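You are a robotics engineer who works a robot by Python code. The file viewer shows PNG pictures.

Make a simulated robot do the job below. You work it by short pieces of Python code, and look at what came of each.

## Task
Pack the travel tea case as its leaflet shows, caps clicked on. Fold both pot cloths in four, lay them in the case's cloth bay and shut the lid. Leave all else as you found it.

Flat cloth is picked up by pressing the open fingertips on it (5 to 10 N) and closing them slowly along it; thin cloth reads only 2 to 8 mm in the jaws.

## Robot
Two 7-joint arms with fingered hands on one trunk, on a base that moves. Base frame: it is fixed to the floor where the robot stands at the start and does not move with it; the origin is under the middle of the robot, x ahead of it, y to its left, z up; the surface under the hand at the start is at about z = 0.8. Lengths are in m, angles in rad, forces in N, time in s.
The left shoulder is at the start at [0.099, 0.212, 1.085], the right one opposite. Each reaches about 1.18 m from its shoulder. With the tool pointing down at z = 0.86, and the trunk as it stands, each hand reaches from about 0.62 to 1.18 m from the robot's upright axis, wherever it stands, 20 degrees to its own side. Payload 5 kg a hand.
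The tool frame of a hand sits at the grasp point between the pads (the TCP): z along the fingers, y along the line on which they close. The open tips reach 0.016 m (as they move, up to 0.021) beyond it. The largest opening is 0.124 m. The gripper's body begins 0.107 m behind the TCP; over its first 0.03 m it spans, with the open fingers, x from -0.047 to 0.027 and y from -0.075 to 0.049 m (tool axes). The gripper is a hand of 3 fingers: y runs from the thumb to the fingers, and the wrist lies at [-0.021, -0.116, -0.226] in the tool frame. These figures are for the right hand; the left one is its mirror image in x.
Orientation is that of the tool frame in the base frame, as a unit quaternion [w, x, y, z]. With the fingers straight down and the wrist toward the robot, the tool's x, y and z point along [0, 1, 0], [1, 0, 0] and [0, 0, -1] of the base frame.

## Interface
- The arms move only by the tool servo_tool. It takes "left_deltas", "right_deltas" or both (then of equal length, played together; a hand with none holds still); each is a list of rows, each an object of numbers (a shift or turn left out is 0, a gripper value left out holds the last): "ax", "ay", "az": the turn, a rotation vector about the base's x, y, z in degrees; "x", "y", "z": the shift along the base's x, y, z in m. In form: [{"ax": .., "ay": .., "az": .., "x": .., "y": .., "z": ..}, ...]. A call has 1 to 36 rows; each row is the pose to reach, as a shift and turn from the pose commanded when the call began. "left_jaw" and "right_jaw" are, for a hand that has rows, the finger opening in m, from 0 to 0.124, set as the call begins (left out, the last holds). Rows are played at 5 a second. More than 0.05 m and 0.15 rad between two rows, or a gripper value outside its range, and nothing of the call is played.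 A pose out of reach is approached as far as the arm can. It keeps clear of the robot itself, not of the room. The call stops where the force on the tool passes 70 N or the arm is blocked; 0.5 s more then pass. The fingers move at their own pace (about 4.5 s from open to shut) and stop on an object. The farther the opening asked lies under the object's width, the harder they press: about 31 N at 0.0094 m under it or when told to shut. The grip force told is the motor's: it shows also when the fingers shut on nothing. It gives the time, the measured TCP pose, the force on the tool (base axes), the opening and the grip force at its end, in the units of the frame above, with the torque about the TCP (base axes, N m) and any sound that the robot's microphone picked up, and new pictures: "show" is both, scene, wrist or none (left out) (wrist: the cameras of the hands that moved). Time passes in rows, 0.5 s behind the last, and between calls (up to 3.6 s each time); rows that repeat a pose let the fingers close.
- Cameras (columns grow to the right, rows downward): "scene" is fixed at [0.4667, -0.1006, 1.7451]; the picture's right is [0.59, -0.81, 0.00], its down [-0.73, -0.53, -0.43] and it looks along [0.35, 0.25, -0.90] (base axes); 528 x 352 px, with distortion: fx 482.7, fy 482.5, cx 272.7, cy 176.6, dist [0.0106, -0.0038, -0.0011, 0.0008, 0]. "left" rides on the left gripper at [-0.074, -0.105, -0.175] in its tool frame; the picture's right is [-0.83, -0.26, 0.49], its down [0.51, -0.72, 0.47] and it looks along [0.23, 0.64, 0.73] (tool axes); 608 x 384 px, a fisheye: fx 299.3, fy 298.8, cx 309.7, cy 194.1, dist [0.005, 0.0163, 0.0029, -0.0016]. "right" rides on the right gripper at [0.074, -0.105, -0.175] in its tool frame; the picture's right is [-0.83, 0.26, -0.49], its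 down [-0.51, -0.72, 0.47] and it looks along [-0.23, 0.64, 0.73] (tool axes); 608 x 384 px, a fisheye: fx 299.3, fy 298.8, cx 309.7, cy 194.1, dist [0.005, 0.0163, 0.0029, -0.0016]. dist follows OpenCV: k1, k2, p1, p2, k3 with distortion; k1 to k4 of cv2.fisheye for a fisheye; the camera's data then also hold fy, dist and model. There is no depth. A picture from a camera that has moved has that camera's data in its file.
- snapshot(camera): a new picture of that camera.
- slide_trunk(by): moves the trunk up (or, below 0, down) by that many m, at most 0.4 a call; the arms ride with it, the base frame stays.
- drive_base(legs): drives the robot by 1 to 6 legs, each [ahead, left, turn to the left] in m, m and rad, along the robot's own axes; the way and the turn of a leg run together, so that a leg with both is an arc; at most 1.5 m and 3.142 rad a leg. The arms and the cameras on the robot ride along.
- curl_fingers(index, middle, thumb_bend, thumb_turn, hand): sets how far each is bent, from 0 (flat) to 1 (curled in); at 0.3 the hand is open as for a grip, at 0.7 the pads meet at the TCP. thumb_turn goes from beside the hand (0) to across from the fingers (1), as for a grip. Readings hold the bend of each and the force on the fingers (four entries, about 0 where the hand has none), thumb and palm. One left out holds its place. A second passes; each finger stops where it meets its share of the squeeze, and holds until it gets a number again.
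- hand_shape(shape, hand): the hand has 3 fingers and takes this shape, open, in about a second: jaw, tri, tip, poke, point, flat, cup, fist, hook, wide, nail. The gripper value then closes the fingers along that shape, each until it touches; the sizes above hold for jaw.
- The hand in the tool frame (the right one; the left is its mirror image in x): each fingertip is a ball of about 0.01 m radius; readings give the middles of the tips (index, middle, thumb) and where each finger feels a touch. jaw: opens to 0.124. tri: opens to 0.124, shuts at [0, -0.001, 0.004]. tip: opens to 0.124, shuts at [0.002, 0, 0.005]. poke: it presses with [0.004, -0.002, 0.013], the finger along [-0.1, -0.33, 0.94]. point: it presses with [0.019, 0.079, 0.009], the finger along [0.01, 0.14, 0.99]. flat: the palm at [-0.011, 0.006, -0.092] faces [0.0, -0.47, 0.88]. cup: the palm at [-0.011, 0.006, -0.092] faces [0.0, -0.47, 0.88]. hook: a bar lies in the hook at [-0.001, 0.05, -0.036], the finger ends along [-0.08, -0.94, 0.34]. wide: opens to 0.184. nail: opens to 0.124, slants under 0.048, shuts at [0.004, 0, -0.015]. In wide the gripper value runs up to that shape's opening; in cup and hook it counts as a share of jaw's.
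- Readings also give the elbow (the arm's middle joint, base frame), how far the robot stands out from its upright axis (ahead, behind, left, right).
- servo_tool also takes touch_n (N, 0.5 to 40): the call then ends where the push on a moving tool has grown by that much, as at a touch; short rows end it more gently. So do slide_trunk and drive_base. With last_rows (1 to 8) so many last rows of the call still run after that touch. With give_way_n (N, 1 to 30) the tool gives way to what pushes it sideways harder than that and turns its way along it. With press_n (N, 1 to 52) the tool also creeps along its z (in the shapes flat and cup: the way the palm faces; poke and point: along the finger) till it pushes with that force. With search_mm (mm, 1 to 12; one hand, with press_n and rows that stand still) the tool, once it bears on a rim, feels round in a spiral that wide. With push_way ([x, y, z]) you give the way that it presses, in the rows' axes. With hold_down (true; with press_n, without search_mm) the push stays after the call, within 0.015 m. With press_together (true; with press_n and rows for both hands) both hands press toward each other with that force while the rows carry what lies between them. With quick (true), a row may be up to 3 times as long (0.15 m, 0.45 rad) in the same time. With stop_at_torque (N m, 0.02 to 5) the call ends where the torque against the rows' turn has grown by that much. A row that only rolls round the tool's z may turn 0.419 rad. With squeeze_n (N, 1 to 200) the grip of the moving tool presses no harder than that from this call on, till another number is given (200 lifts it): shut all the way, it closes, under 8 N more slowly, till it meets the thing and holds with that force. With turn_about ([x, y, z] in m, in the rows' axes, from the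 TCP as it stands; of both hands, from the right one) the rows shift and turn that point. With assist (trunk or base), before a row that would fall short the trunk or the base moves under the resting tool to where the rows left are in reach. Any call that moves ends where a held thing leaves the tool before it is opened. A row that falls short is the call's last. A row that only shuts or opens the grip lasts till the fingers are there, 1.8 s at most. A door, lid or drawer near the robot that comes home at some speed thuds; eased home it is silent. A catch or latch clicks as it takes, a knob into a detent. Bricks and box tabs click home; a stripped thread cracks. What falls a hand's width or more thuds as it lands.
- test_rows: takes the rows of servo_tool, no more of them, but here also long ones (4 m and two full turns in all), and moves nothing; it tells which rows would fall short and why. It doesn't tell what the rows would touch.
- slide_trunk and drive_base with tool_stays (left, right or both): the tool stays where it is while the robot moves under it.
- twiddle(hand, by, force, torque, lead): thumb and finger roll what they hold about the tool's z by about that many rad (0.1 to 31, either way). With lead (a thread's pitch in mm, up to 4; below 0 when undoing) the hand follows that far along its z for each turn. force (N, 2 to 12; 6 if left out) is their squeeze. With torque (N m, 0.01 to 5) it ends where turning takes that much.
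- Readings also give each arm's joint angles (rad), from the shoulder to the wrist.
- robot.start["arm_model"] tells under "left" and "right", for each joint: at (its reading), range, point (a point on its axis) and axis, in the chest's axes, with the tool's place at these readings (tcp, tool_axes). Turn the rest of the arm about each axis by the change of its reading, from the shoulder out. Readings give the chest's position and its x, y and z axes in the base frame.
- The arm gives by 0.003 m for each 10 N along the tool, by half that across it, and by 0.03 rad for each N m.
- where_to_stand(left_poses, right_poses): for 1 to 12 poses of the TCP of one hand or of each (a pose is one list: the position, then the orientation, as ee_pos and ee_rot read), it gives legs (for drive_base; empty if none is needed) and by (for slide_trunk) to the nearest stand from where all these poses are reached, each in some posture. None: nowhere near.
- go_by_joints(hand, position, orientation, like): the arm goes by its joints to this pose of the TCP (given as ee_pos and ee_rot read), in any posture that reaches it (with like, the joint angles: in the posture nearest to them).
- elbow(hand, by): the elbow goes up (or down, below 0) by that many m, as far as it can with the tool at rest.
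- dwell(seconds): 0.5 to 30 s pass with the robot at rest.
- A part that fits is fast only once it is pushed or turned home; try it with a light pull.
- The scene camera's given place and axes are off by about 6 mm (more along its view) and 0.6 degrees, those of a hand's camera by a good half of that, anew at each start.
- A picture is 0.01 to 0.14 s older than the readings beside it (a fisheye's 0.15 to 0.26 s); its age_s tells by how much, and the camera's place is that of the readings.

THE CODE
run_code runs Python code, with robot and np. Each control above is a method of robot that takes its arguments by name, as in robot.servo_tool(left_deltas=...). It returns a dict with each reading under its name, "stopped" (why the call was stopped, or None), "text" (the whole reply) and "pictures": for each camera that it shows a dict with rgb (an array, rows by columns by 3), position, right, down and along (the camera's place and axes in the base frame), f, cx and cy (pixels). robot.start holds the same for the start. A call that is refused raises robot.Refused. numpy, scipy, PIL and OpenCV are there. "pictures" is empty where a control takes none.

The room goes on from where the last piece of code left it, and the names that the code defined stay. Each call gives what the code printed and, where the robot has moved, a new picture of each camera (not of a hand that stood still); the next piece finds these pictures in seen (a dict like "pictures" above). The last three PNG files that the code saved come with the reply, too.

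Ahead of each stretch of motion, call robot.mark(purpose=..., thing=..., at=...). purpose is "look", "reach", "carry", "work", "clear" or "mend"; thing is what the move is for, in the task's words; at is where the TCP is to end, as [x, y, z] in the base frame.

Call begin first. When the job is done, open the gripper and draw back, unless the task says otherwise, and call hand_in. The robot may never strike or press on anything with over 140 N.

Request:
begin()

```text
The code runs in /workdir/runs/start0.
time_s: 0.0
left_ee_pos: [0.7307, 0.4593, 1.0605]
left_ee_rot: [-0.002, 0.707, 0.707, -0.001]
left_contact_force: [0.0, 0.0, 0.0]
left_ft_torque: [0.0, 0.0, 0.0]
left_width: 0.1238
left_grip_force: 0.2
left_shape: jaw
left_bend: [0.3, 0.3, 0.3, 0.97]
left_finger forces: [0.1, 0.0, 0.1, 0.0, 0.0, 0.1]
left_fingertips: [[-0.009, 0.071, 0.0042], [0.016, 0.0712, 0.006], [-0.0002, -0.0723, 0.0018]]
left_joint angles: [1.716, 1.129, -0.469, 1.836, 1.189, -1.686, 0.44]
left_elbow: [0.308, 0.637, 1.0112]
right_ee_pos: [0.6306, -0.2224, 1.0844]
right_ee_rot: [0.002, 0.708, 0.706, 0.0]
right_contact_force: [0.0, 0.0, 0.0]
right_ft_torque: [0.0, 0.0, 0.0]
right_width: 0.1238
right_grip_force: 0.0
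right_shape: jaw
right_bend: [0.3, 0.3, 0.3, 0.97]
right_finger forces: [0.0, 0.0, 0.0, 0.0, 0.1, 0.1]
right_fingertips: [[0.009, 0.0713, 0.0033], [-0.0158, 0.0718, 0.005], [0.0004, -0.0723, 0.0027]]
right_joint angles: [2.332, 1.07, -1.141, 2.225, -1.787, 1.693, -2.051]
right_elbow: [0.354, -0.6159, 1.1331]
trunk travel left (down, up): [-0.273, 0.29]
robot x, y, heading: [0.0002, 0.0026, 0.005]
stands out: [0.82, 0.3, 0.73, 0.7]
chest position: [0.0834, -0.0, 1.0966]
chest axes: [[0.8065, 0.0, -0.5912], [0.0, 1.0, 0.0], [0.5912, 0.0, 0.8065]]
at 0 s; pictures: scene, right, left
```

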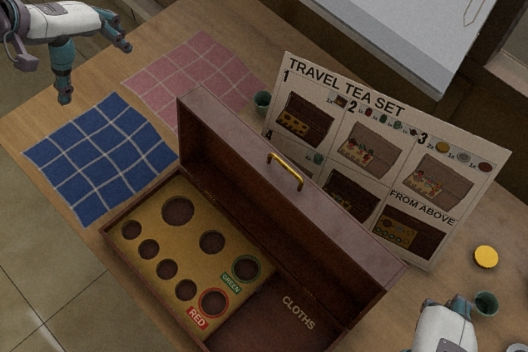

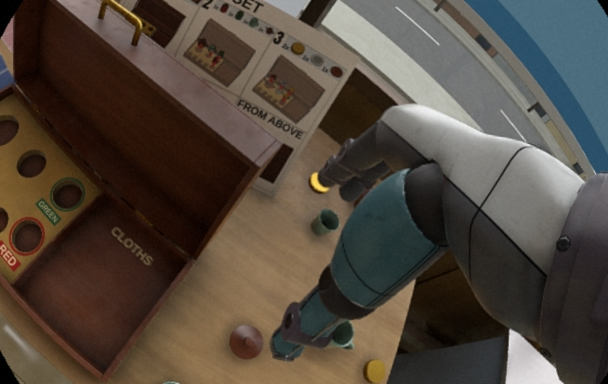

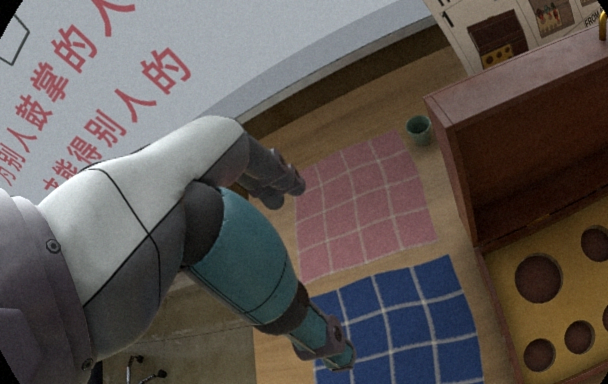

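```python
from PIL import Image
import cv2, json
print(robot.start.keys())
print(robot.start['pictures']['scene'].keys())
for k,v in robot.start['pictures'].items():
    print(k,{a:b for a,b in v.items() if a!='rgb'})
def up(pic,box=None,s=3,name='a.png'):
    im=Image.fromarray(pic['rgb'] if isinstance(pic,dict) else pic)
    if box: im=im.crop(box)
    im=im.resize((int(im.width*s),int(im.height*s)),Image.LANCZOS)
    im.save(name)
P=robot.start['pictures']
up(P['scene'],None,3,'a.png')
up(P['scene'],(255,40,528,290),5,'b.png')
up(P['right'],None,2.6,'c.png')
print(robot.start['arm_model'])
```

```text
dict_keys(['stopped', 'text', 'time_s', 'left_ee_pos', 'left_ee_rot', 'left_contact_force', 'left_ft_torque', 'left_width', 'left_grip_force', 'left_shape', 'left_bend', 'left_finger forces', 'left_fingertips', 'left_joint angles', 'left_elbow', 'right_ee_pos', 'right_ee_rot', 'right_contact_force', 'right_ft_torque', 'right_width', 'right_grip_force', 'right_shape', 'right_bend', 'right_finger forces', 'right_fingertips', 'right_joint angles', 'right_elbow', 'trunk travel left (down, up)', 'robot x, y, heading', 'stands out', 'chest position', 'chest axes', 'pictures', 'arm_model'])
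dict_keys(['position', 'right', 'down', 'along', 'f', 'cx', 'cy', 'fy', 'dist', 'model', 'age_s', 'rgb'])
scene {'position': array([ 0.4667, -0.1006,  1.7451]), 'right': array([ 0.5914, -0.8064,  0.    ]), 'down': array([-0.7279, -0.5338, -0.4303]), 'along': array([ 0.347 ,  0.2545, -0.9027]), 'f': 482.7, 'cx': 272.7, 'cy': 176.6, 'fy': 482.5, 'dist': array([ 0.0106, -0.0038, -0.0011,  0.0008,  0.    ]), 'model': 'radial', 'age_s': 0.074}
right {'position': array([ 0.524 , -0.1471,  1.2585]), 'right': array([ 0.2575, -0.8298,  0.495 ]), 'down': array([-0.7228, -0.5055, -0.4712]), 'along': array([ 0.6413, -0.2365, -0.73  ]), 'f': 299.3, 'cx': 309.7, 'cy': 194.1, 'fy': 298.8, 'dist': array([ 0.005 ,  0.0163,  0.0029, -0.0016]), 'model': 'fisheye', 'age_s': 0.164}
left {'position': array([0.6266, 0.3856, 1.2357]), 'right': array([-0.2643, -0.829 , -0.4928]), 'down': array([-0.7252,  0.5077, -0.4651]), 'along': array([ 0.6358,  0.2344, -0.7354]), 'f': 299.3, 'cx': 309.7, 'cy': 194.1, 'fy': 298.8, 'dist': array([ 0.005 ,  0.0163,  0.0029, -0.0016]), 'model': 'fisheye', 'age_s': 0.184}
{'left': {'at': [1.71636, 1.1301, -0.46914, 1.83696, 1.18874, -1.68616, 0.43965], 'range': [[-1.15192, 2.96706], [-0.40143, 2.56563], [-2.56563, 2.56563], [0.03491, 2.51327], [-2.86234, 2.86234], [-2.00713, 2.00713], [-3.00197, 3.00197]], 'point': [[0.02, 0.1279, 0.0], [0.02, 0.2117, 0.0], [0.0806, 0.3415, 0.0089], [0.2318, 0.6375, 0.0634], [0.2709, 0.6071, 0.2006], [0.3173, 0.4798, 0.4686], [0.3699, 0.4799, 0.4524]], 'axis': [[0.0, -1.0, 0.0], [-0.1451, 0.0, 0.9894], [-0.4221, -0.9045, -0.0619], [0.8638, -0.3805, -0.3304], [-0.1546, 0.4239, -0.8924], [-0.1229, -0.9045, -0.4084], [-0.956, -0.0025, 0.2934]], 'slides': [False, False, False, False, False, False, False], 'tcp': [0.5434, 0.4591, 0.3539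], 'tool_axes': [[-0.0021, 1.0, 0.0017], [0.8096, 0.0007, 0.5869], [0.5869, 0.0026, -0.8096]]}, 'right': {'at': [2.33228, 1.07006, -1.14127, 2.22512, -1.78704, 1.69279, -2.05094], 'range': [[-1.15192, 2.96706], [-0.40143, 2.56563], [-2.56563, 2.56563], [0.03491, 2.51327], [-2.86234, 2.86234], [-2.00713, 2.00713], [-3.00197, 3.00197]], 'point': [[0.02, -0.128, 0.0], [0.02, -0.2117, 0.0], [0.0699, -0.3376, 0.0475], [0.1966, -0.6157, 0.189], [0.2155, -0.5068, 0.2841], [0.2211, -0.2425, 0.4265], [0.2738, -0.2428, 0.4108]], 'axis': [[0.0, -1.0, 0.0], [0.69, 0.0, -0.7239], [0.3475, -0.8772, 0.3312], [-0.8917, -0.1999, 0.4061], [0.0186, 0.8802, 0.4743], [-0.2504, 0.4633, -0.8501], [0.9585, -0.0049, -0.285]], 'slides': [False, False, False, False, False, False, False], 'tcp': [0.4483, -0.2223, 0.3139], 'tool_axes': [[0.0052, 1.0, 0.0002], [0.8045, -0.0043, 0.594], [0.594, -0.0029, -0.8045]]}}
at 0 s; pictures: a.png, b.png, c.png
```

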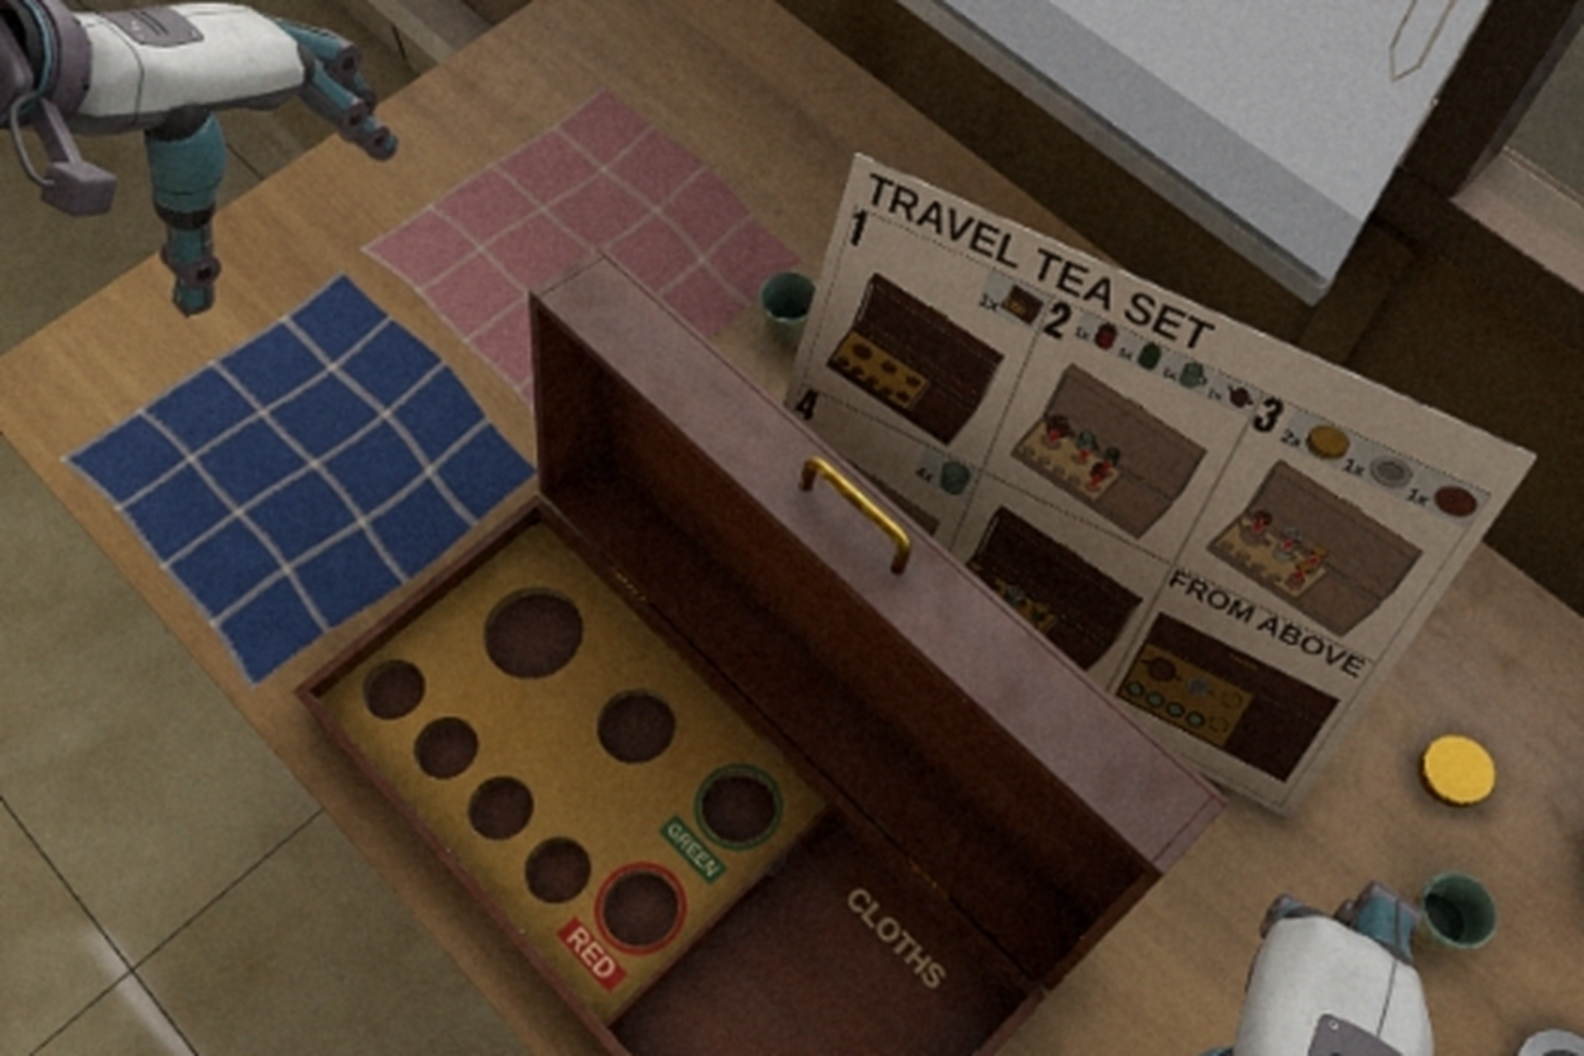

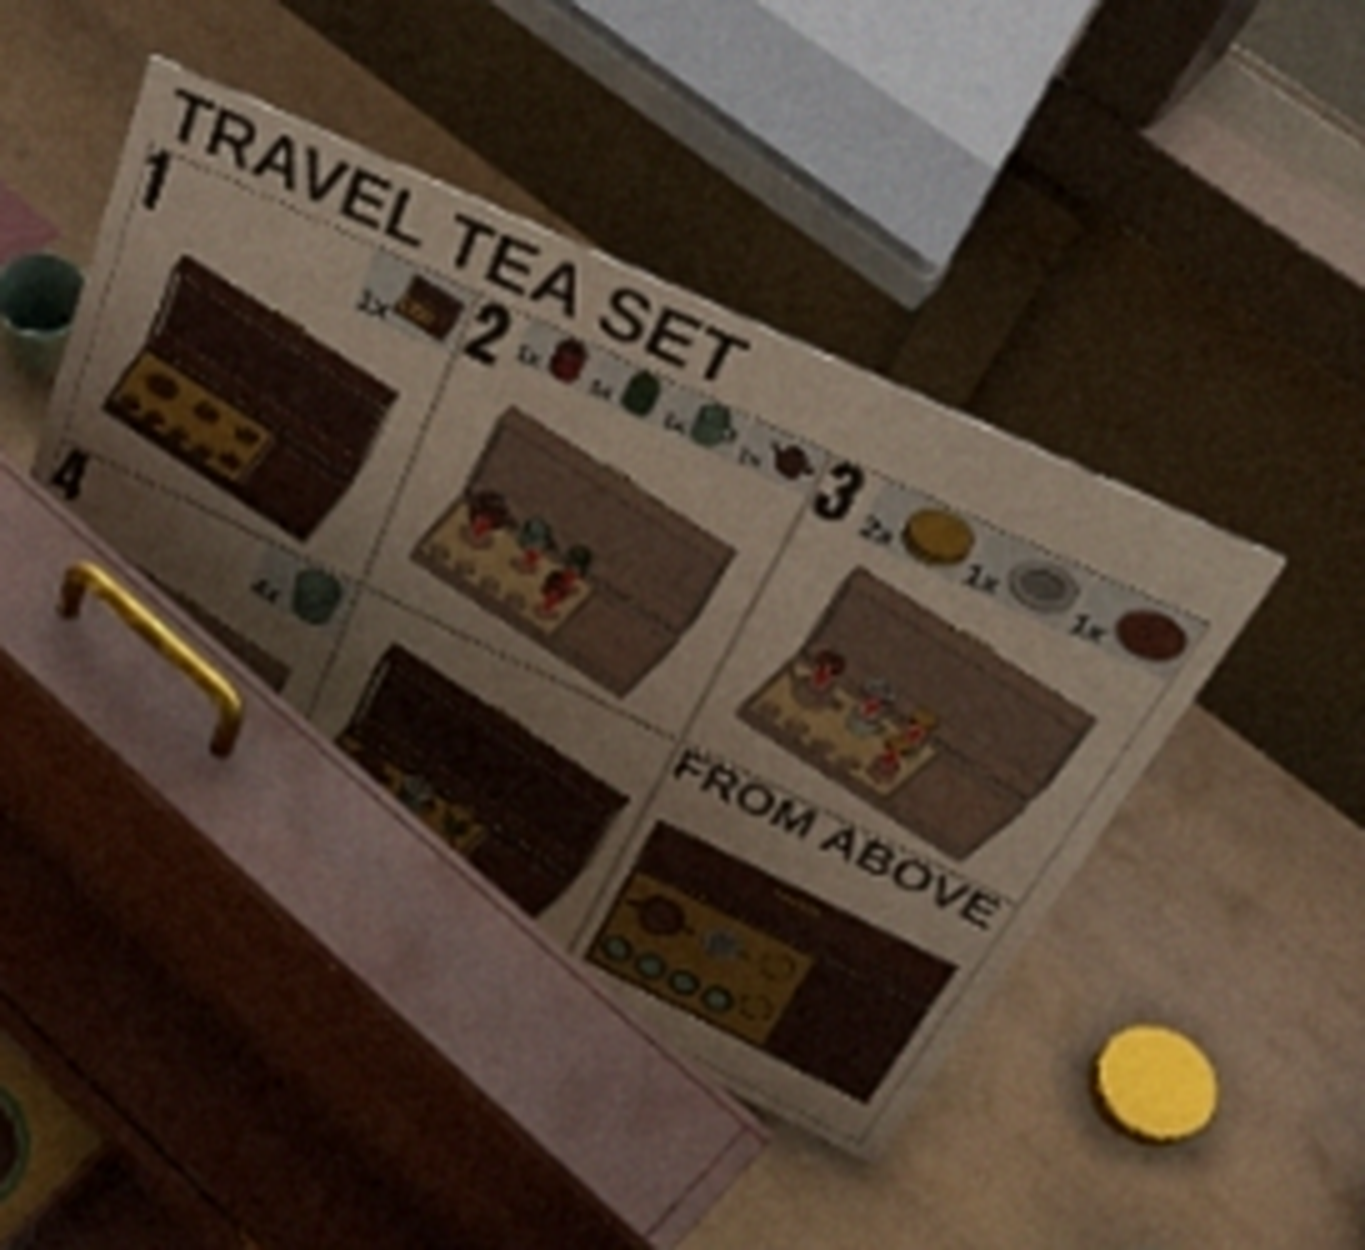

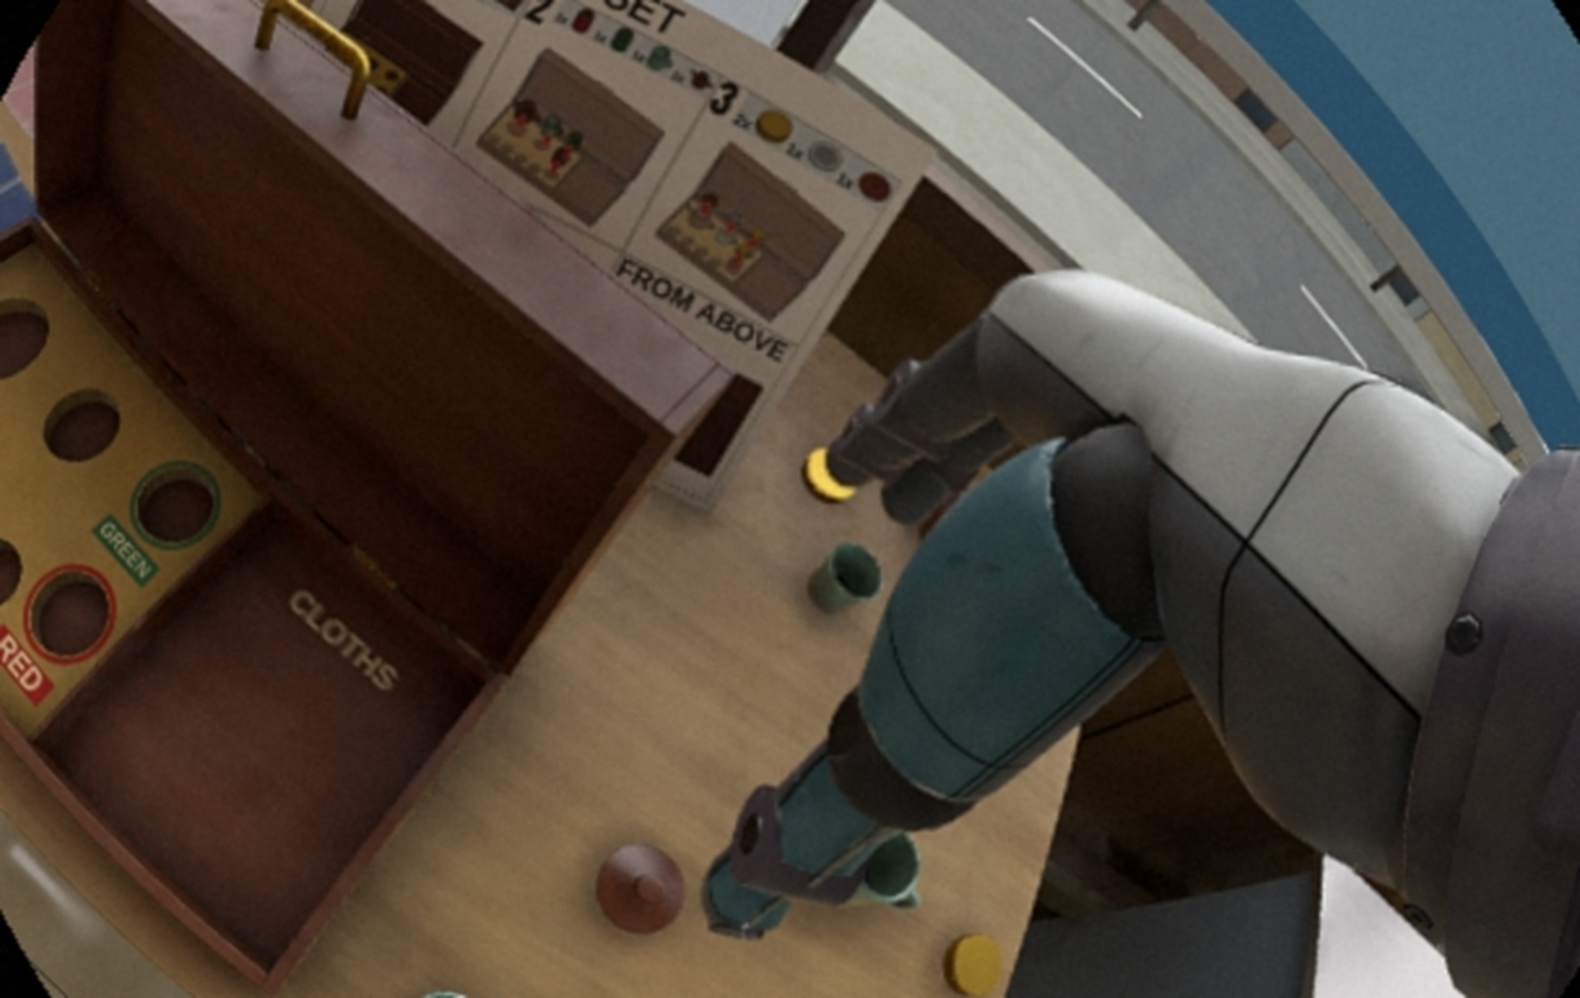

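```python
from scipy.spatial.transform import Rotation as R
def snap(cam,n=6):
    ps=[robot.snapshot(camera=cam)['pictures'][cam] for i in range(n)]
    p=dict(ps[-1]); p['rgb']=np.mean([q['rgb'].astype(float) for q in ps],0)
    p['rgbf']=p['rgb']; p['rgb']=np.clip(p['rgb']+.5,0,255).astype(np.uint8)
    return p
def KD(p):
    return np.array([[p['f'],0,p['cx']],[0,p['fy'],p['cy']],[0,0,1.]]),np.array(p['dist'],float)
def RM(p):
    M=np.array([p['right'],p['down'],p['along']],float)
    u,s,vt=np.linalg.svd(M); return u@vt
def proj(p,X):
    X=np.atleast_2d(np.array(X,float)); K,D=KD(p)
    C=(X-p['position'])@RM(p).T
    if p['model']=='fisheye':
        r=np.hypot(C[:,0],C[:,1]); th=np.arctan2(r,C[:,2])
        td=th*(1+D[0]*th**2+D[1]*th**4+D[2]*th**6+D[3]*th**8)
        s=td/np.maximum(r,1e-12)
        return np.c_[K[0,0]*C[:,0]*s+K[0,2],K[1,1]*C[:,1]*s+K[1,2]]
    x=C[:,0]/C[:,2];y=C[:,1]/C[:,2];r2=x*x+y*y
    k=1+D[0]*r2+D[1]*r2**2+D[4]*r2**3
    xd=x*k+2*D[2]*x*y+D[3]*(r2+2*x*x); yd=y*k+D[2]*(r2+2*y*y)+2*D[3]*x*y
    return np.c_[K[0,0]*xd+K[0,2],K[1,1]*yd+K[1,2]]
def ray(p,uv):
    uv=np.atleast_2d(np.array(uv,float));K,D=KD(p)
    if p['model']=='fisheye':
        x=(uv[:,0]-K[0,2])/K[0,0];y=(uv[:,1]-K[1,2])/K[1,1];td=np.hypot(x,y);th=td.copy()
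        for i in range(20):
            th=td/(1+D[0]*th**2+D[1]*th**4+D[2]*th**6+D[3]*th**8)
        s=np.sin(th)/np.maximum(td,1e-12)
        d=np.c_[x*s,y*s,np.cos(th)]
    else:
        n=cv2.undistortPoints(uv.reshape(-1,1,2),K,D).reshape(-1,2)
        d=np.c_[n,np.ones(len(n))]; d/=np.linalg.norm(d,axis=1)[:,None]
    return d@RM(p)
def onz(p,uv,z):
    d=ray(p,uv); t=(z-p['position'][2])/d[:,2]
    return np.squeeze(p['position']+d*t[:,None])
def tri(*obs):
    A=np.zeros((3,3));b=np.zeros(3)
    for p,uv in obs:
        d=ray(p,uv)[0];M=np.eye(3)-np.outer(d,d);A+=M;b+=M@p['position']
    X=np.linalg.solve(A,b)
    return X.round(4),[ (proj(p,X)[0]-uv).round(1).tolist() for p,uv in obs]
def gam(a,g=0.7):
    return (255*(np.clip(a,0,255)/255.)**g).astype(np.uint8)
def ortho(p,z,xr,yr,res=0.001,name=None,grid=0.05,g=0.7):
    xs=np.arange(xr[1],xr[0],-res);ys=np.arange(yr[1],yr[0],-res)
    XX,YY=np.meshgrid(xs,ys,indexing='ij')
    uv=proj(p,np.c_[XX.ravel(),YY.ravel(),np.full(XX.size,z)]).reshape(*XX.shape,2).astype(np.float32)
    src=p.get('rgbf',p['rgb']).astype(np.float32)
    im=gam(cv2.remap(src,uv[...,0],uv[...,1],cv2.INTER_CUBIC),g).copy()
    if grid:
        ov=im.copy()
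        for x in np.arange(np.ceil(xr[0]/grid-1e-6)*grid,xr[1],grid):
            r=int(round((xr[1]-x)/res));cv2.line(ov,(0,r),(im.shape[1],r),(0,255,255),1)
        for y in np.arange(np.ceil(yr[0]/grid-1e-6)*grid,yr[1],grid):
            c=int(round((yr[1]-y)/res));cv2.line(ov,(c,0),(c,im.shape[0]),(0,255,255),1)
        im=cv2.addWeighted(im,.75,ov,.25,0)
        for x in np.arange(np.ceil(xr[0]/grid-1e-6)*grid,xr[1],grid):
            r=int(round((xr[1]-x)/res));cv2.putText(im,'%.3f'%x,(2,r-2),0,.4,(255,255,0),1)
        for y in np.arange(np.ceil(yr[0]/grid-1e-6)*grid,yr[1],grid):
            c=int(round((yr[1]-y)/res));cv2.putText(im,'%.3f'%y,(c+2,12),0,.4,(255,255,0),1)
    if name: Image.fromarray(im).save(name)
    return im
def zoom(p,box,s=6,name=None,g=0.7,step=10):
    src=p.get('rgbf',p['rgb']).astype(np.float32)
    x0,y0,x1,y1=box
    W=int((x1-x0)*s);H=int((y1-y0)*s)
    U,V=np.meshgrid(x0+np.arange(W)/s,y0+np.arange(H)/s)
    im=gam(cv2.remap(src,U.astype(np.float32),V.astype(np.float32),cv2.INTER_LANCZOS4),g).copy()
    if step:
        for x in range(int(np.ceil(x0/step)*step),x1,step):
            c=int((x-x0)*s);cv2.line(im,(c,0),(c,8),(255,255,0),1);cv2.putText(im,str(x),(c+2,20),0,.4,(255,255,0),1)
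        for y in range(int(np.ceil(y0/step)*step),y1,step):
            c=int((y-y0)*s);cv2.line(im,(0,c),(8,c),(255,255,0),1);cv2.putText(im,str(y),(10,c+4),0,.4,(255,255,0),1)
    if name: Image.fromarray(im).save(name)
    return im
S0=snap('scene',16);R0=snap('right',8);L0=snap('left',8)
ortho(S0,0.8,(0.4,1.3),(-0.6,0.8),0.001,'a.png',0.1)
# rectified leaflet
src=np.float32([[285,51],[512,151],[429,272],[241,172]])
H=cv2.getPerspectiveTransform(np.float32([[0,0],[1500,0],[1500,1000],[0,1000]]),src)
im=cv2.warpPerspective(S0['rgbf'].astype(np.float32),H,(1500,1000),flags=cv2.INTER_LANCZOS4|cv2.WARP_INVERSE_MAP)
Image.fromarray(gam(im*1.8,0.7)).save('b.png')
ortho(R0,0.8,(0.4,1.2),(-0.7,0.3),0.001,'c.png',0.1)
```

```text
at 0 s; pictures: a.png, b.png, c.png
```

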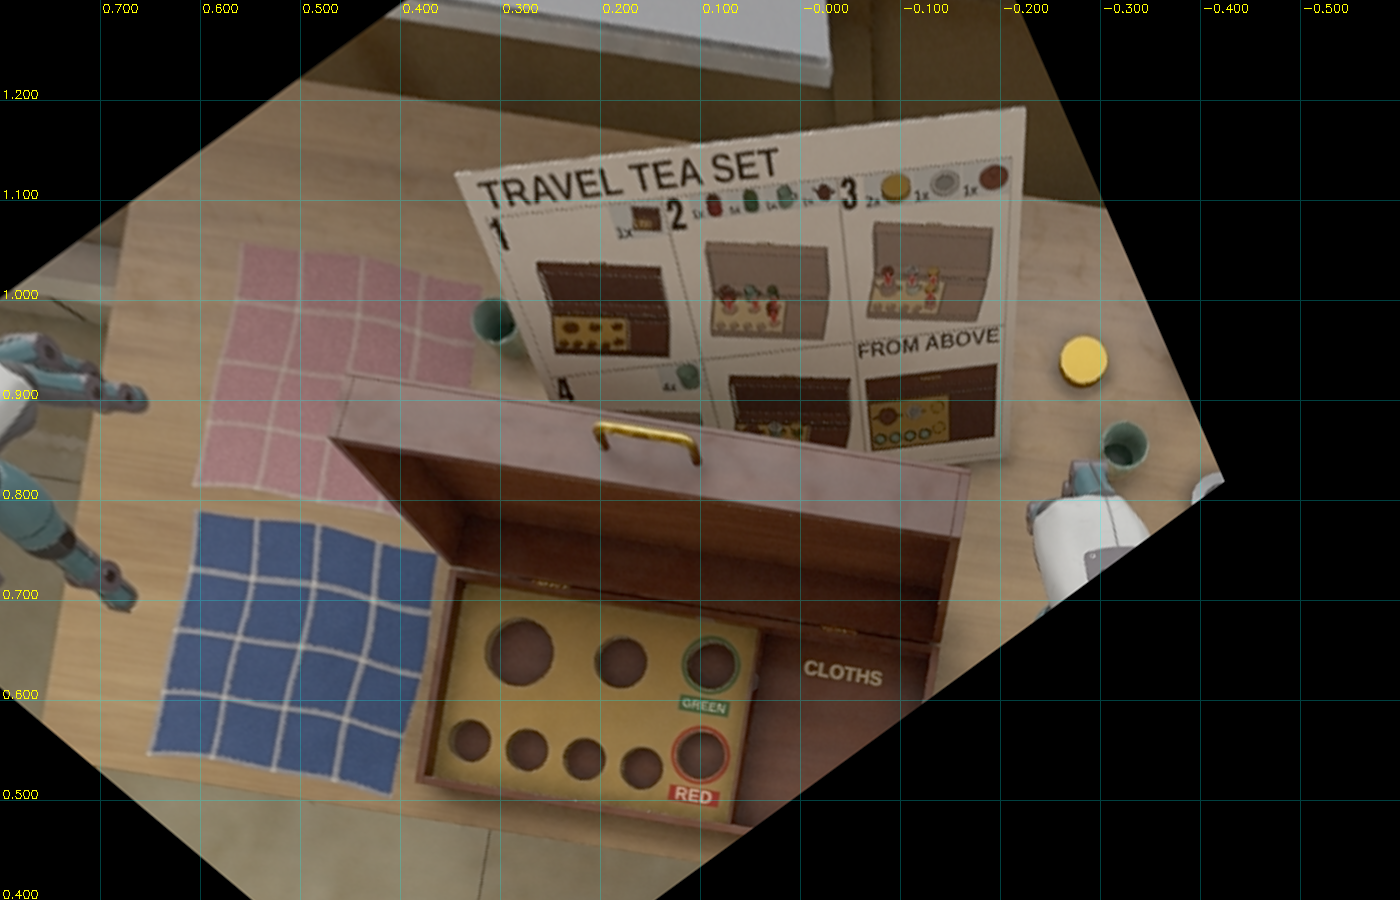

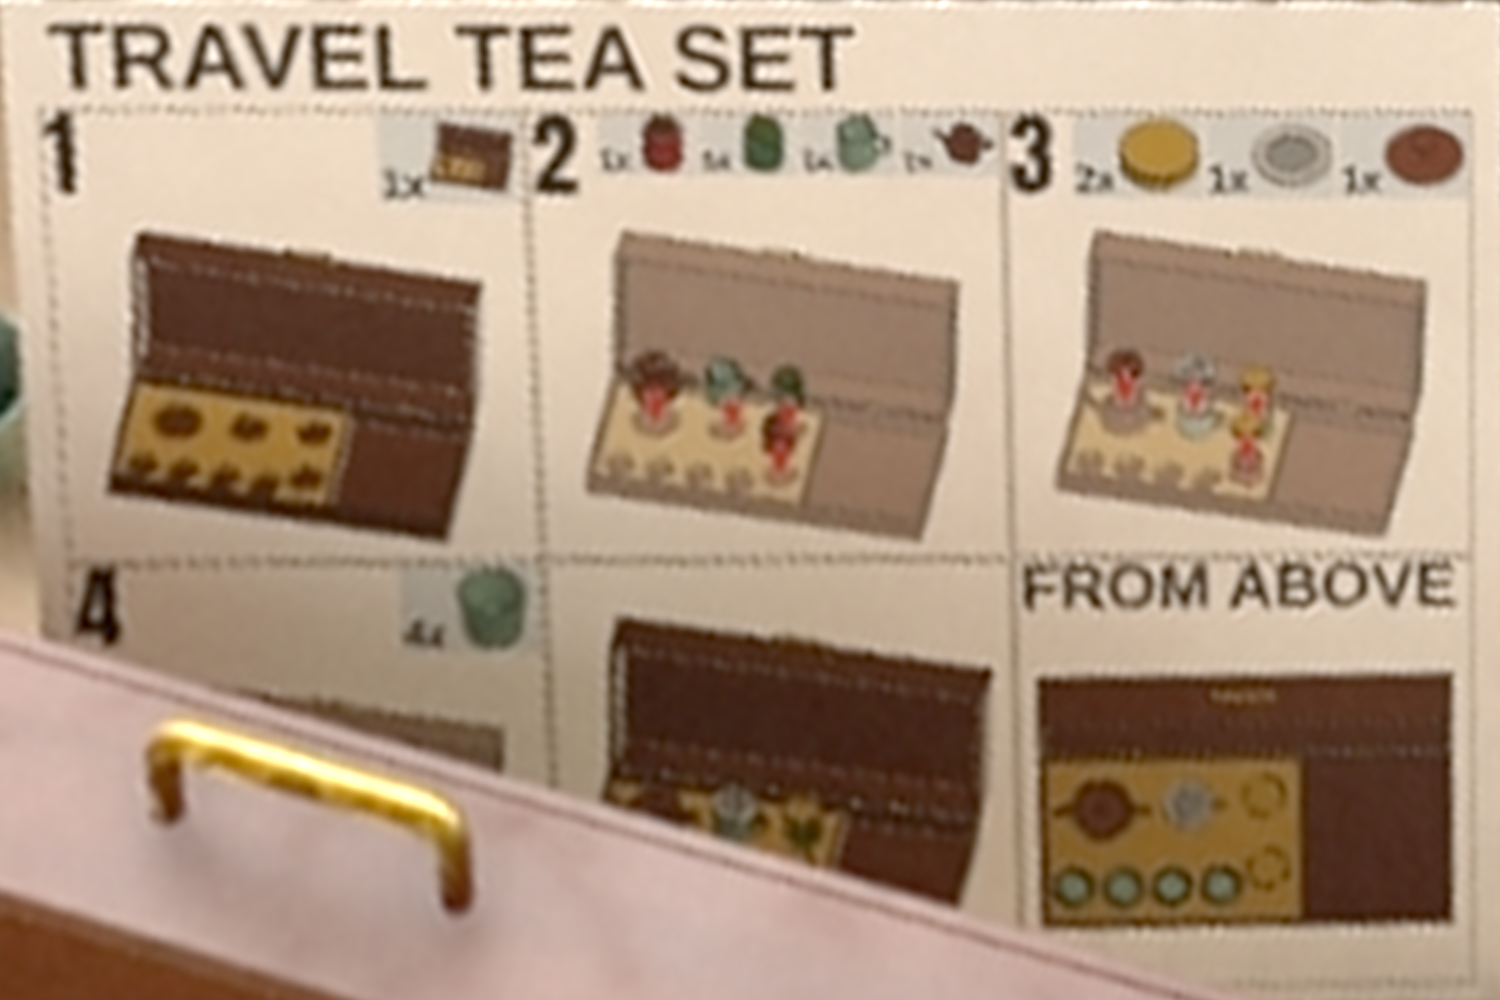

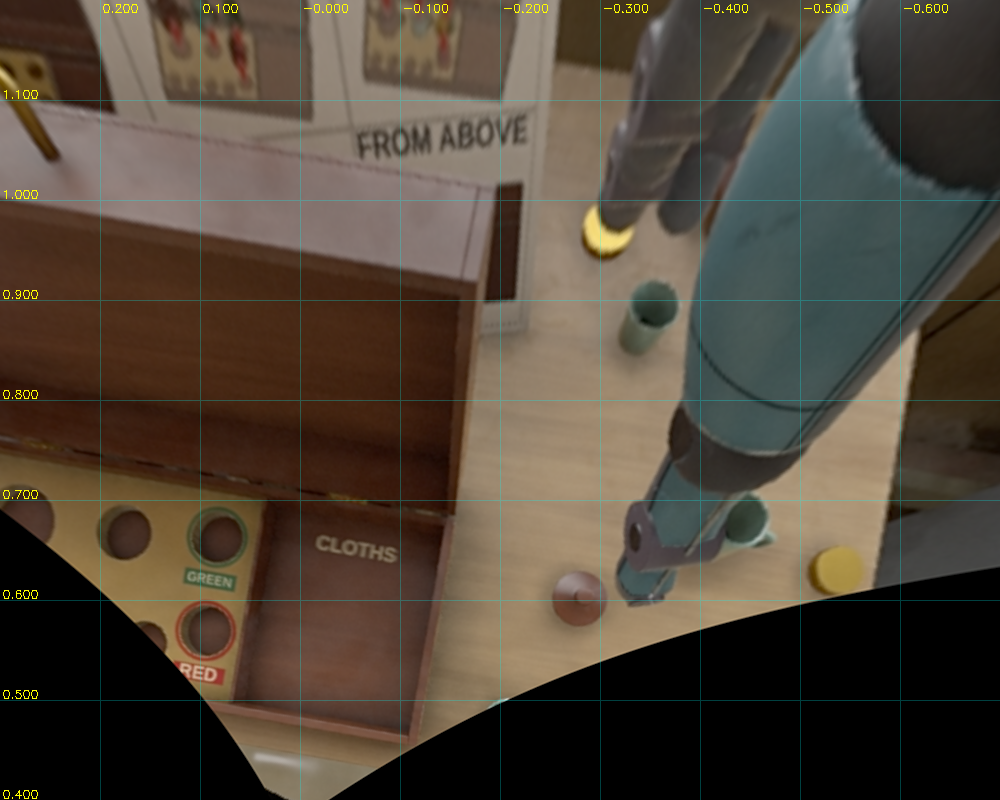

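```python
zoom(S0,(90,150,310,352),6,'a.png')
zoom(R0,(0,60,230,384),4.5,'b.png')
zoom(L0,(380,0,608,384),4,'c.png')
```

```text
at 0 s; pictures: a.png, b.png, c.png
```

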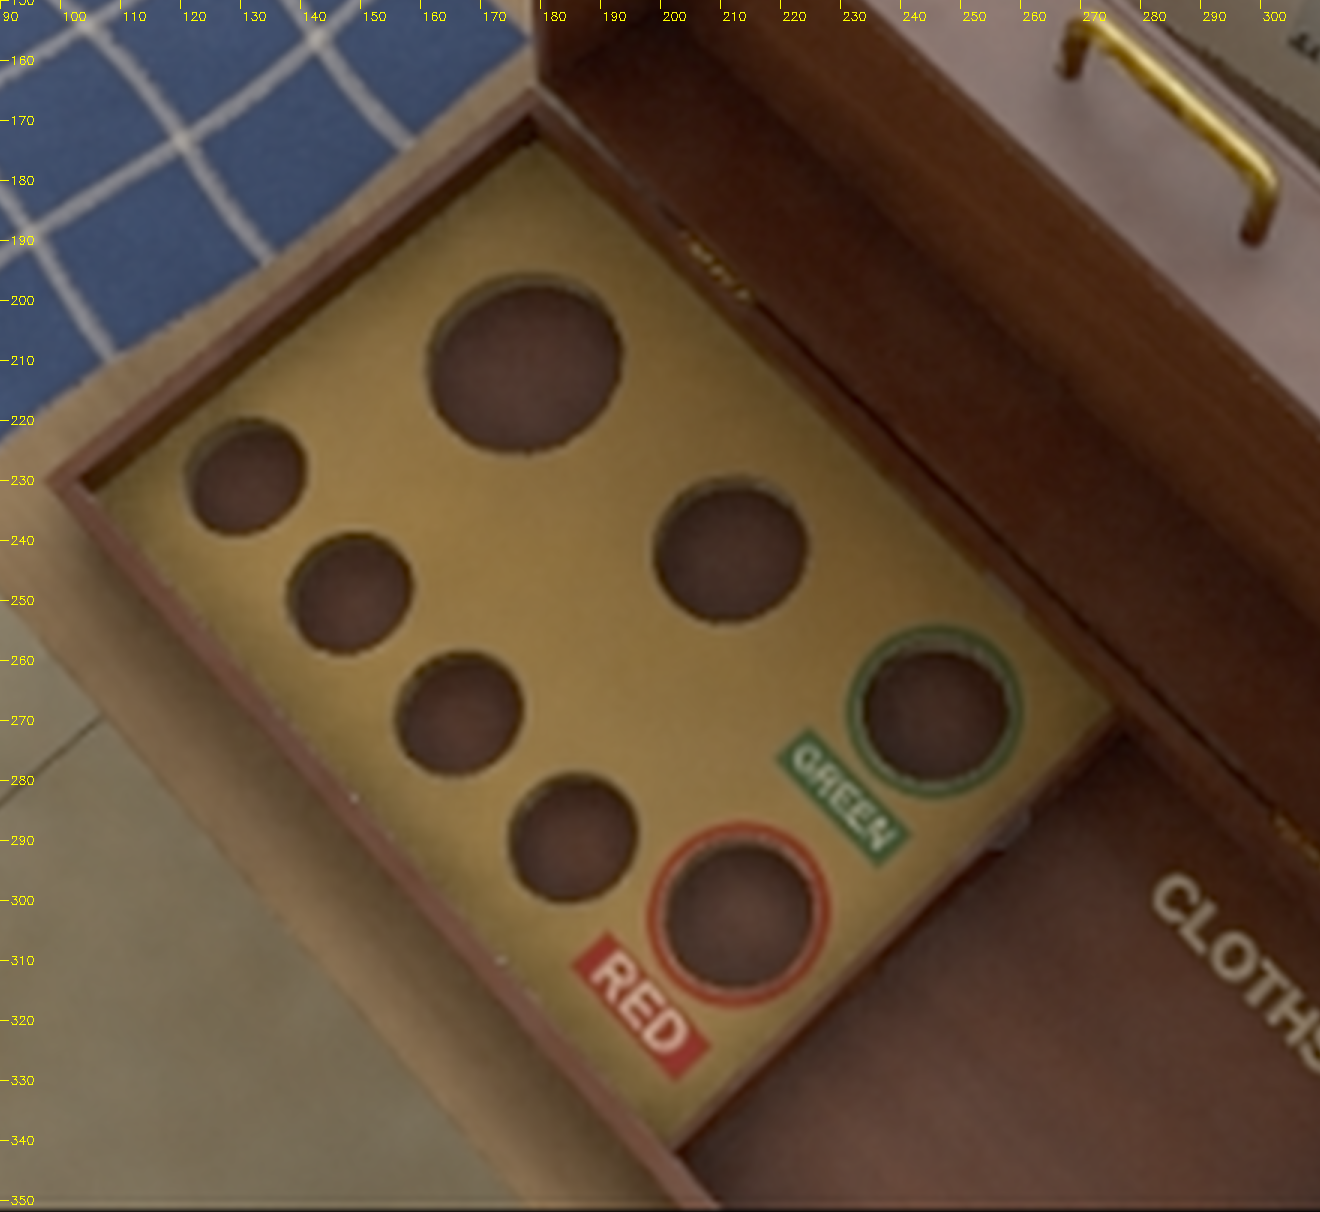

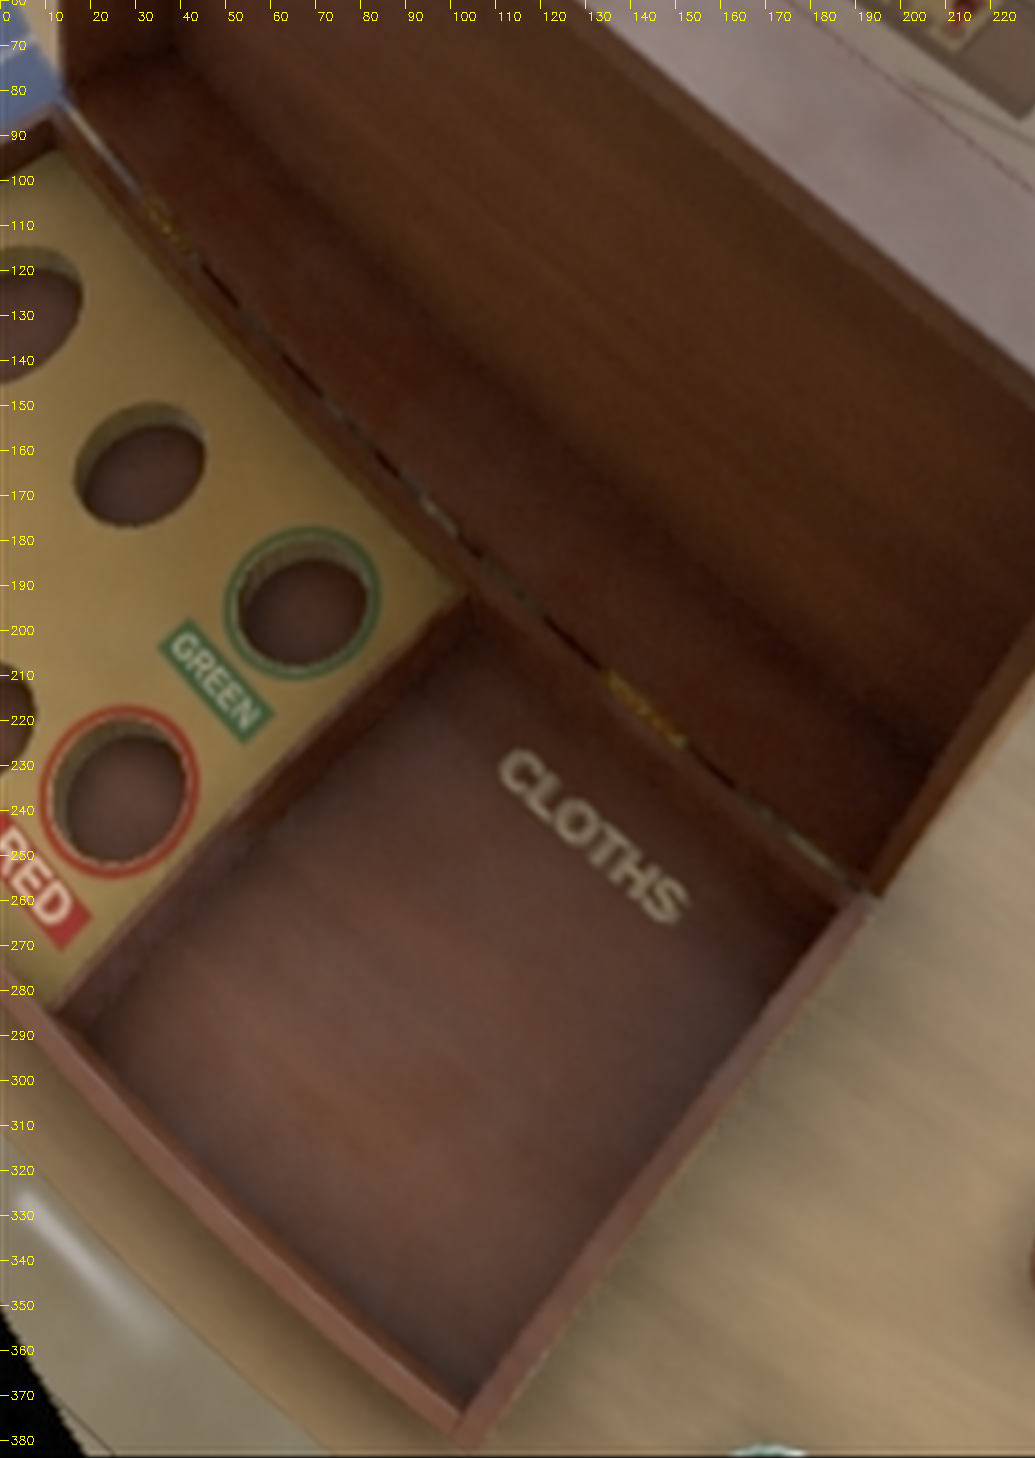

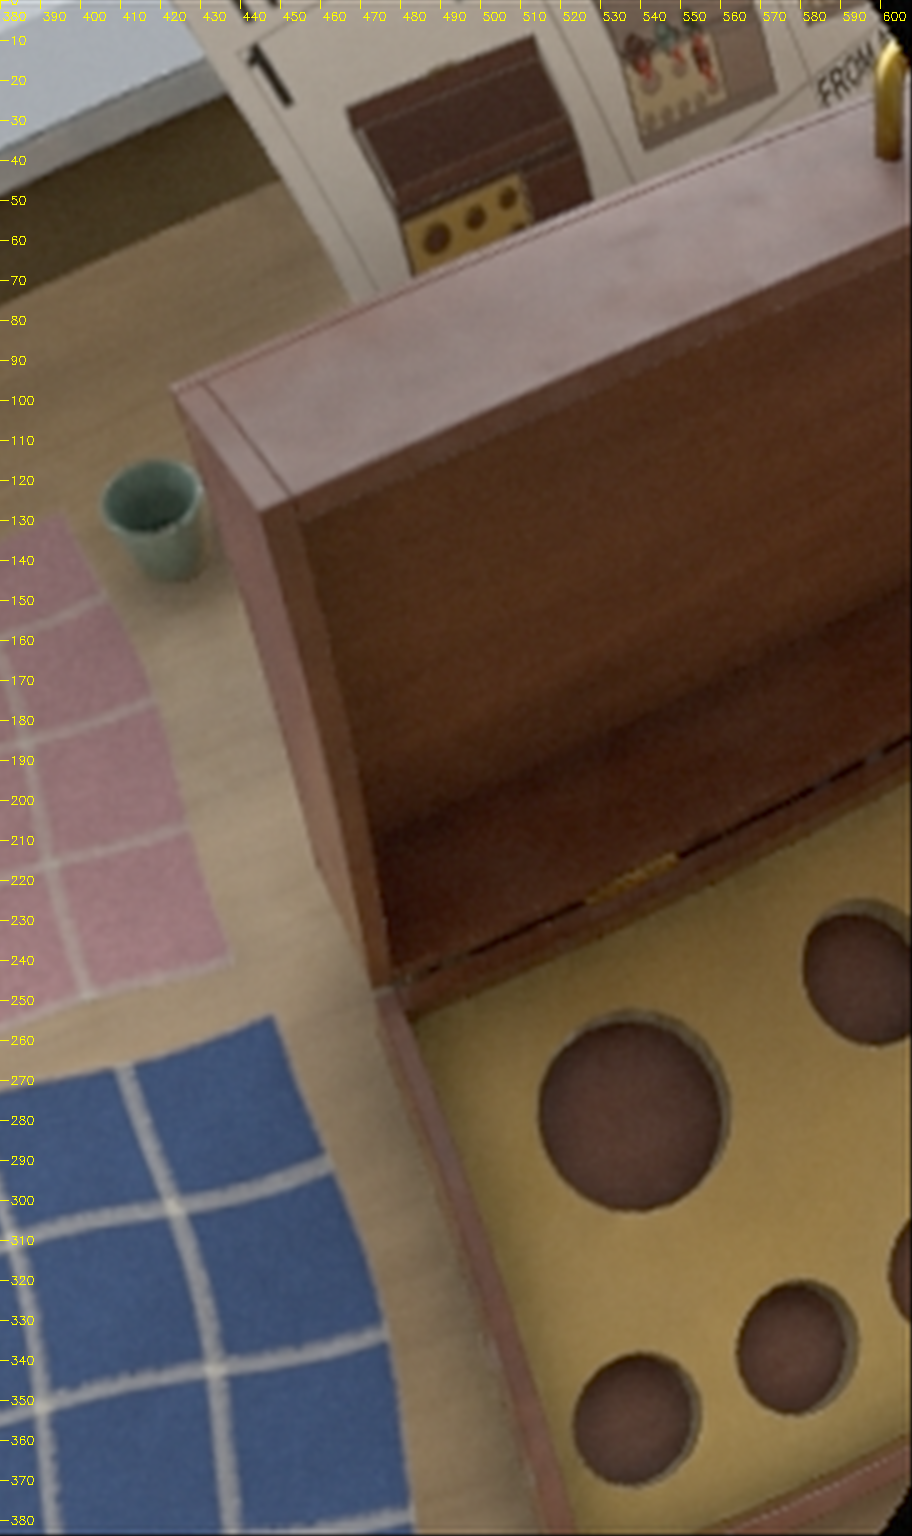

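```python
def z2(box,s): return lambda x,y:(box[0]+x/s,box[1]+y/s)
a=z2((90,150),6);b=z2((0,60),4.5);c=z2((380,0),4)
print('green',tri((S0,a(935,712)),(R0,b(302,603))))
print('red',tri((S0,a(739,915)),(R0,b(120,792))))
print('pitch',tri((S0,a(731,550)),(R0,b(140,465))))
print('pot',tri((S0,a(525,362)),(L0,c(635,1111))))
print('cup1',tri((S0,a(245,476)),(L0,c(637,1419))))
print('cup2',tri((S0,a(350,593)),(L0,c(797,1347))))
print('bluecorner',tri((S0,(178,157)),(L0,c(273,1016))))
print('blue x',tri((S0,a(181,141)),(L0,c(217,1369))))
print('blue x',tri((S0,a(316,38)),(L0,c(174,1208))))
print('lid corner FL',tri((S0,(177,98)),(L0,c(261,512))))
print('lid corner BL',tri((S0,(200.3,84)),(L0,c(171,386))))
print('lid corner FR',tri((S0,(386.7,291)),(R0,(672/2.6,433/2.6))))
print('lid corner BR',tri((S0,(409,266.5)),(R0,(733/2.6,374/2.6))))
print('case BL',tri((S0,a(535,88)),(L0,c(374,990)),(R0,b(57,100))))
print('case BR',tri((S0,(347,330)),(R0,b(868,900))))
print('cupL rim',tri((S0,(262.5,99)),(L0,c(153,497))))
print('cupR rim',tri((S0,(486,303)),(R0,(856/2.6,571/2.6))))
print('cap',tri((S0,(486.3,256.5)),(R0,(831/2.6,473/2.6))))
print('handle L foot',tri((S0,a(1070,68)),(L0,c(888,152)),(R0,(263/2.6,45/2.6))))
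print('handle R foot',tri((S0,a(1253,235)),(R0,(350/2.6,112/2.6))))
print('leaflet TR',tri((S0,(512,151)),(R0,(937/2.6,152/2.6))))
print('leaflet BR',tri((S0,(429,272)),(R0,(712/2.6,512/2.6))))
```

```text
green (array([0.6459, 0.0816, 0.8113]), [[6.1, -3.8], [-7.3, 4.7]])
red (array([0.5587, 0.1023, 0.7837]), [[4.2, -5.0], [-4.7, 6.3]])
pitch (array([0.65  , 0.1718, 0.8106]), [[5.9, -4.2], [-7.0, 4.9]])
pot (array([0.6526, 0.2698, 0.8245]), [[3.2, -3.0], [2.4, 6.3]])
cup1 (array([0.5669, 0.3179, 0.8199]), [[4.3, -2.4], [1.0, 7.6]])
cup2 (array([0.5576, 0.262 , 0.8198]), [[4.3, -2.6], [1.4, 7.5]])
bluecorner (array([0.7498, 0.3571, 0.8158]), [[2.3, -3.5], [3.3, 5.5]])
blue x (array([0.6482, 0.4314, 0.8075]), [[3.9, -2.8], [1.3, 7.1]])
blue x (array([0.7059, 0.4196, 0.8143]), [[2.9, -3.2], [2.5, 6.1]])
lid corner FL (array([0.7637, 0.3213, 1.051 ]), [[0.8, -3.7], [6.5, 5.6]])
lid corner BL (array([0.8136, 0.3129, 1.0434]), [[0.3, -3.7], [6.0, 4.2]])
lid corner FR (array([ 0.6734, -0.1494,  1.0843]), [[5.1, 3.4], [-9.1, -4.9]])
lid corner BR (array([ 0.7274, -0.1587,  1.067 ]), [[5.1, 3.5], [-7.6, -4.6]])
case BL (array([0.7379, 0.3253, 0.8386]), [[7.0, -4.5], [1.1, 2.4], [-6.7, 3.0]])
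case BR (array([ 0.6243, -0.1399,  0.9626]), [[6.1, 2.8], [-9.3, -3.0]])
cupL rim (array([0.955 , 0.2845, 0.855 ]), [[0.4, -2.7], [2.8, 2.1]])
cupR rim (array([ 0.8085, -0.3021,  0.9086]), [[1.4, 2.1], [-1.5, -1.9]])
cap (array([ 0.9002, -0.2756,  0.8757]), [[2.4, 2.5], [-2.3, -2.2]])
handle L foot (array([0.7694, 0.1145, 1.0407]), [[7.8, -4.2], [2.1, -0.2], [-10.8, 3.5]])
handle R foot (array([0.7482, 0.0386, 1.0538]), [[8.4, -0.9], [-12.0, 0.4]])
leaflet TR (array([ 0.9761, -0.1977,  1.0822]), [[5.8, 3.7], [-5.1, -3.7]])
leaflet BR (array([ 0.8085, -0.2056,  0.8856]), [[3.6, 3.1], [-4.0, -3.1]])
at 0 s; pictures: none, as the robot has not moved
```

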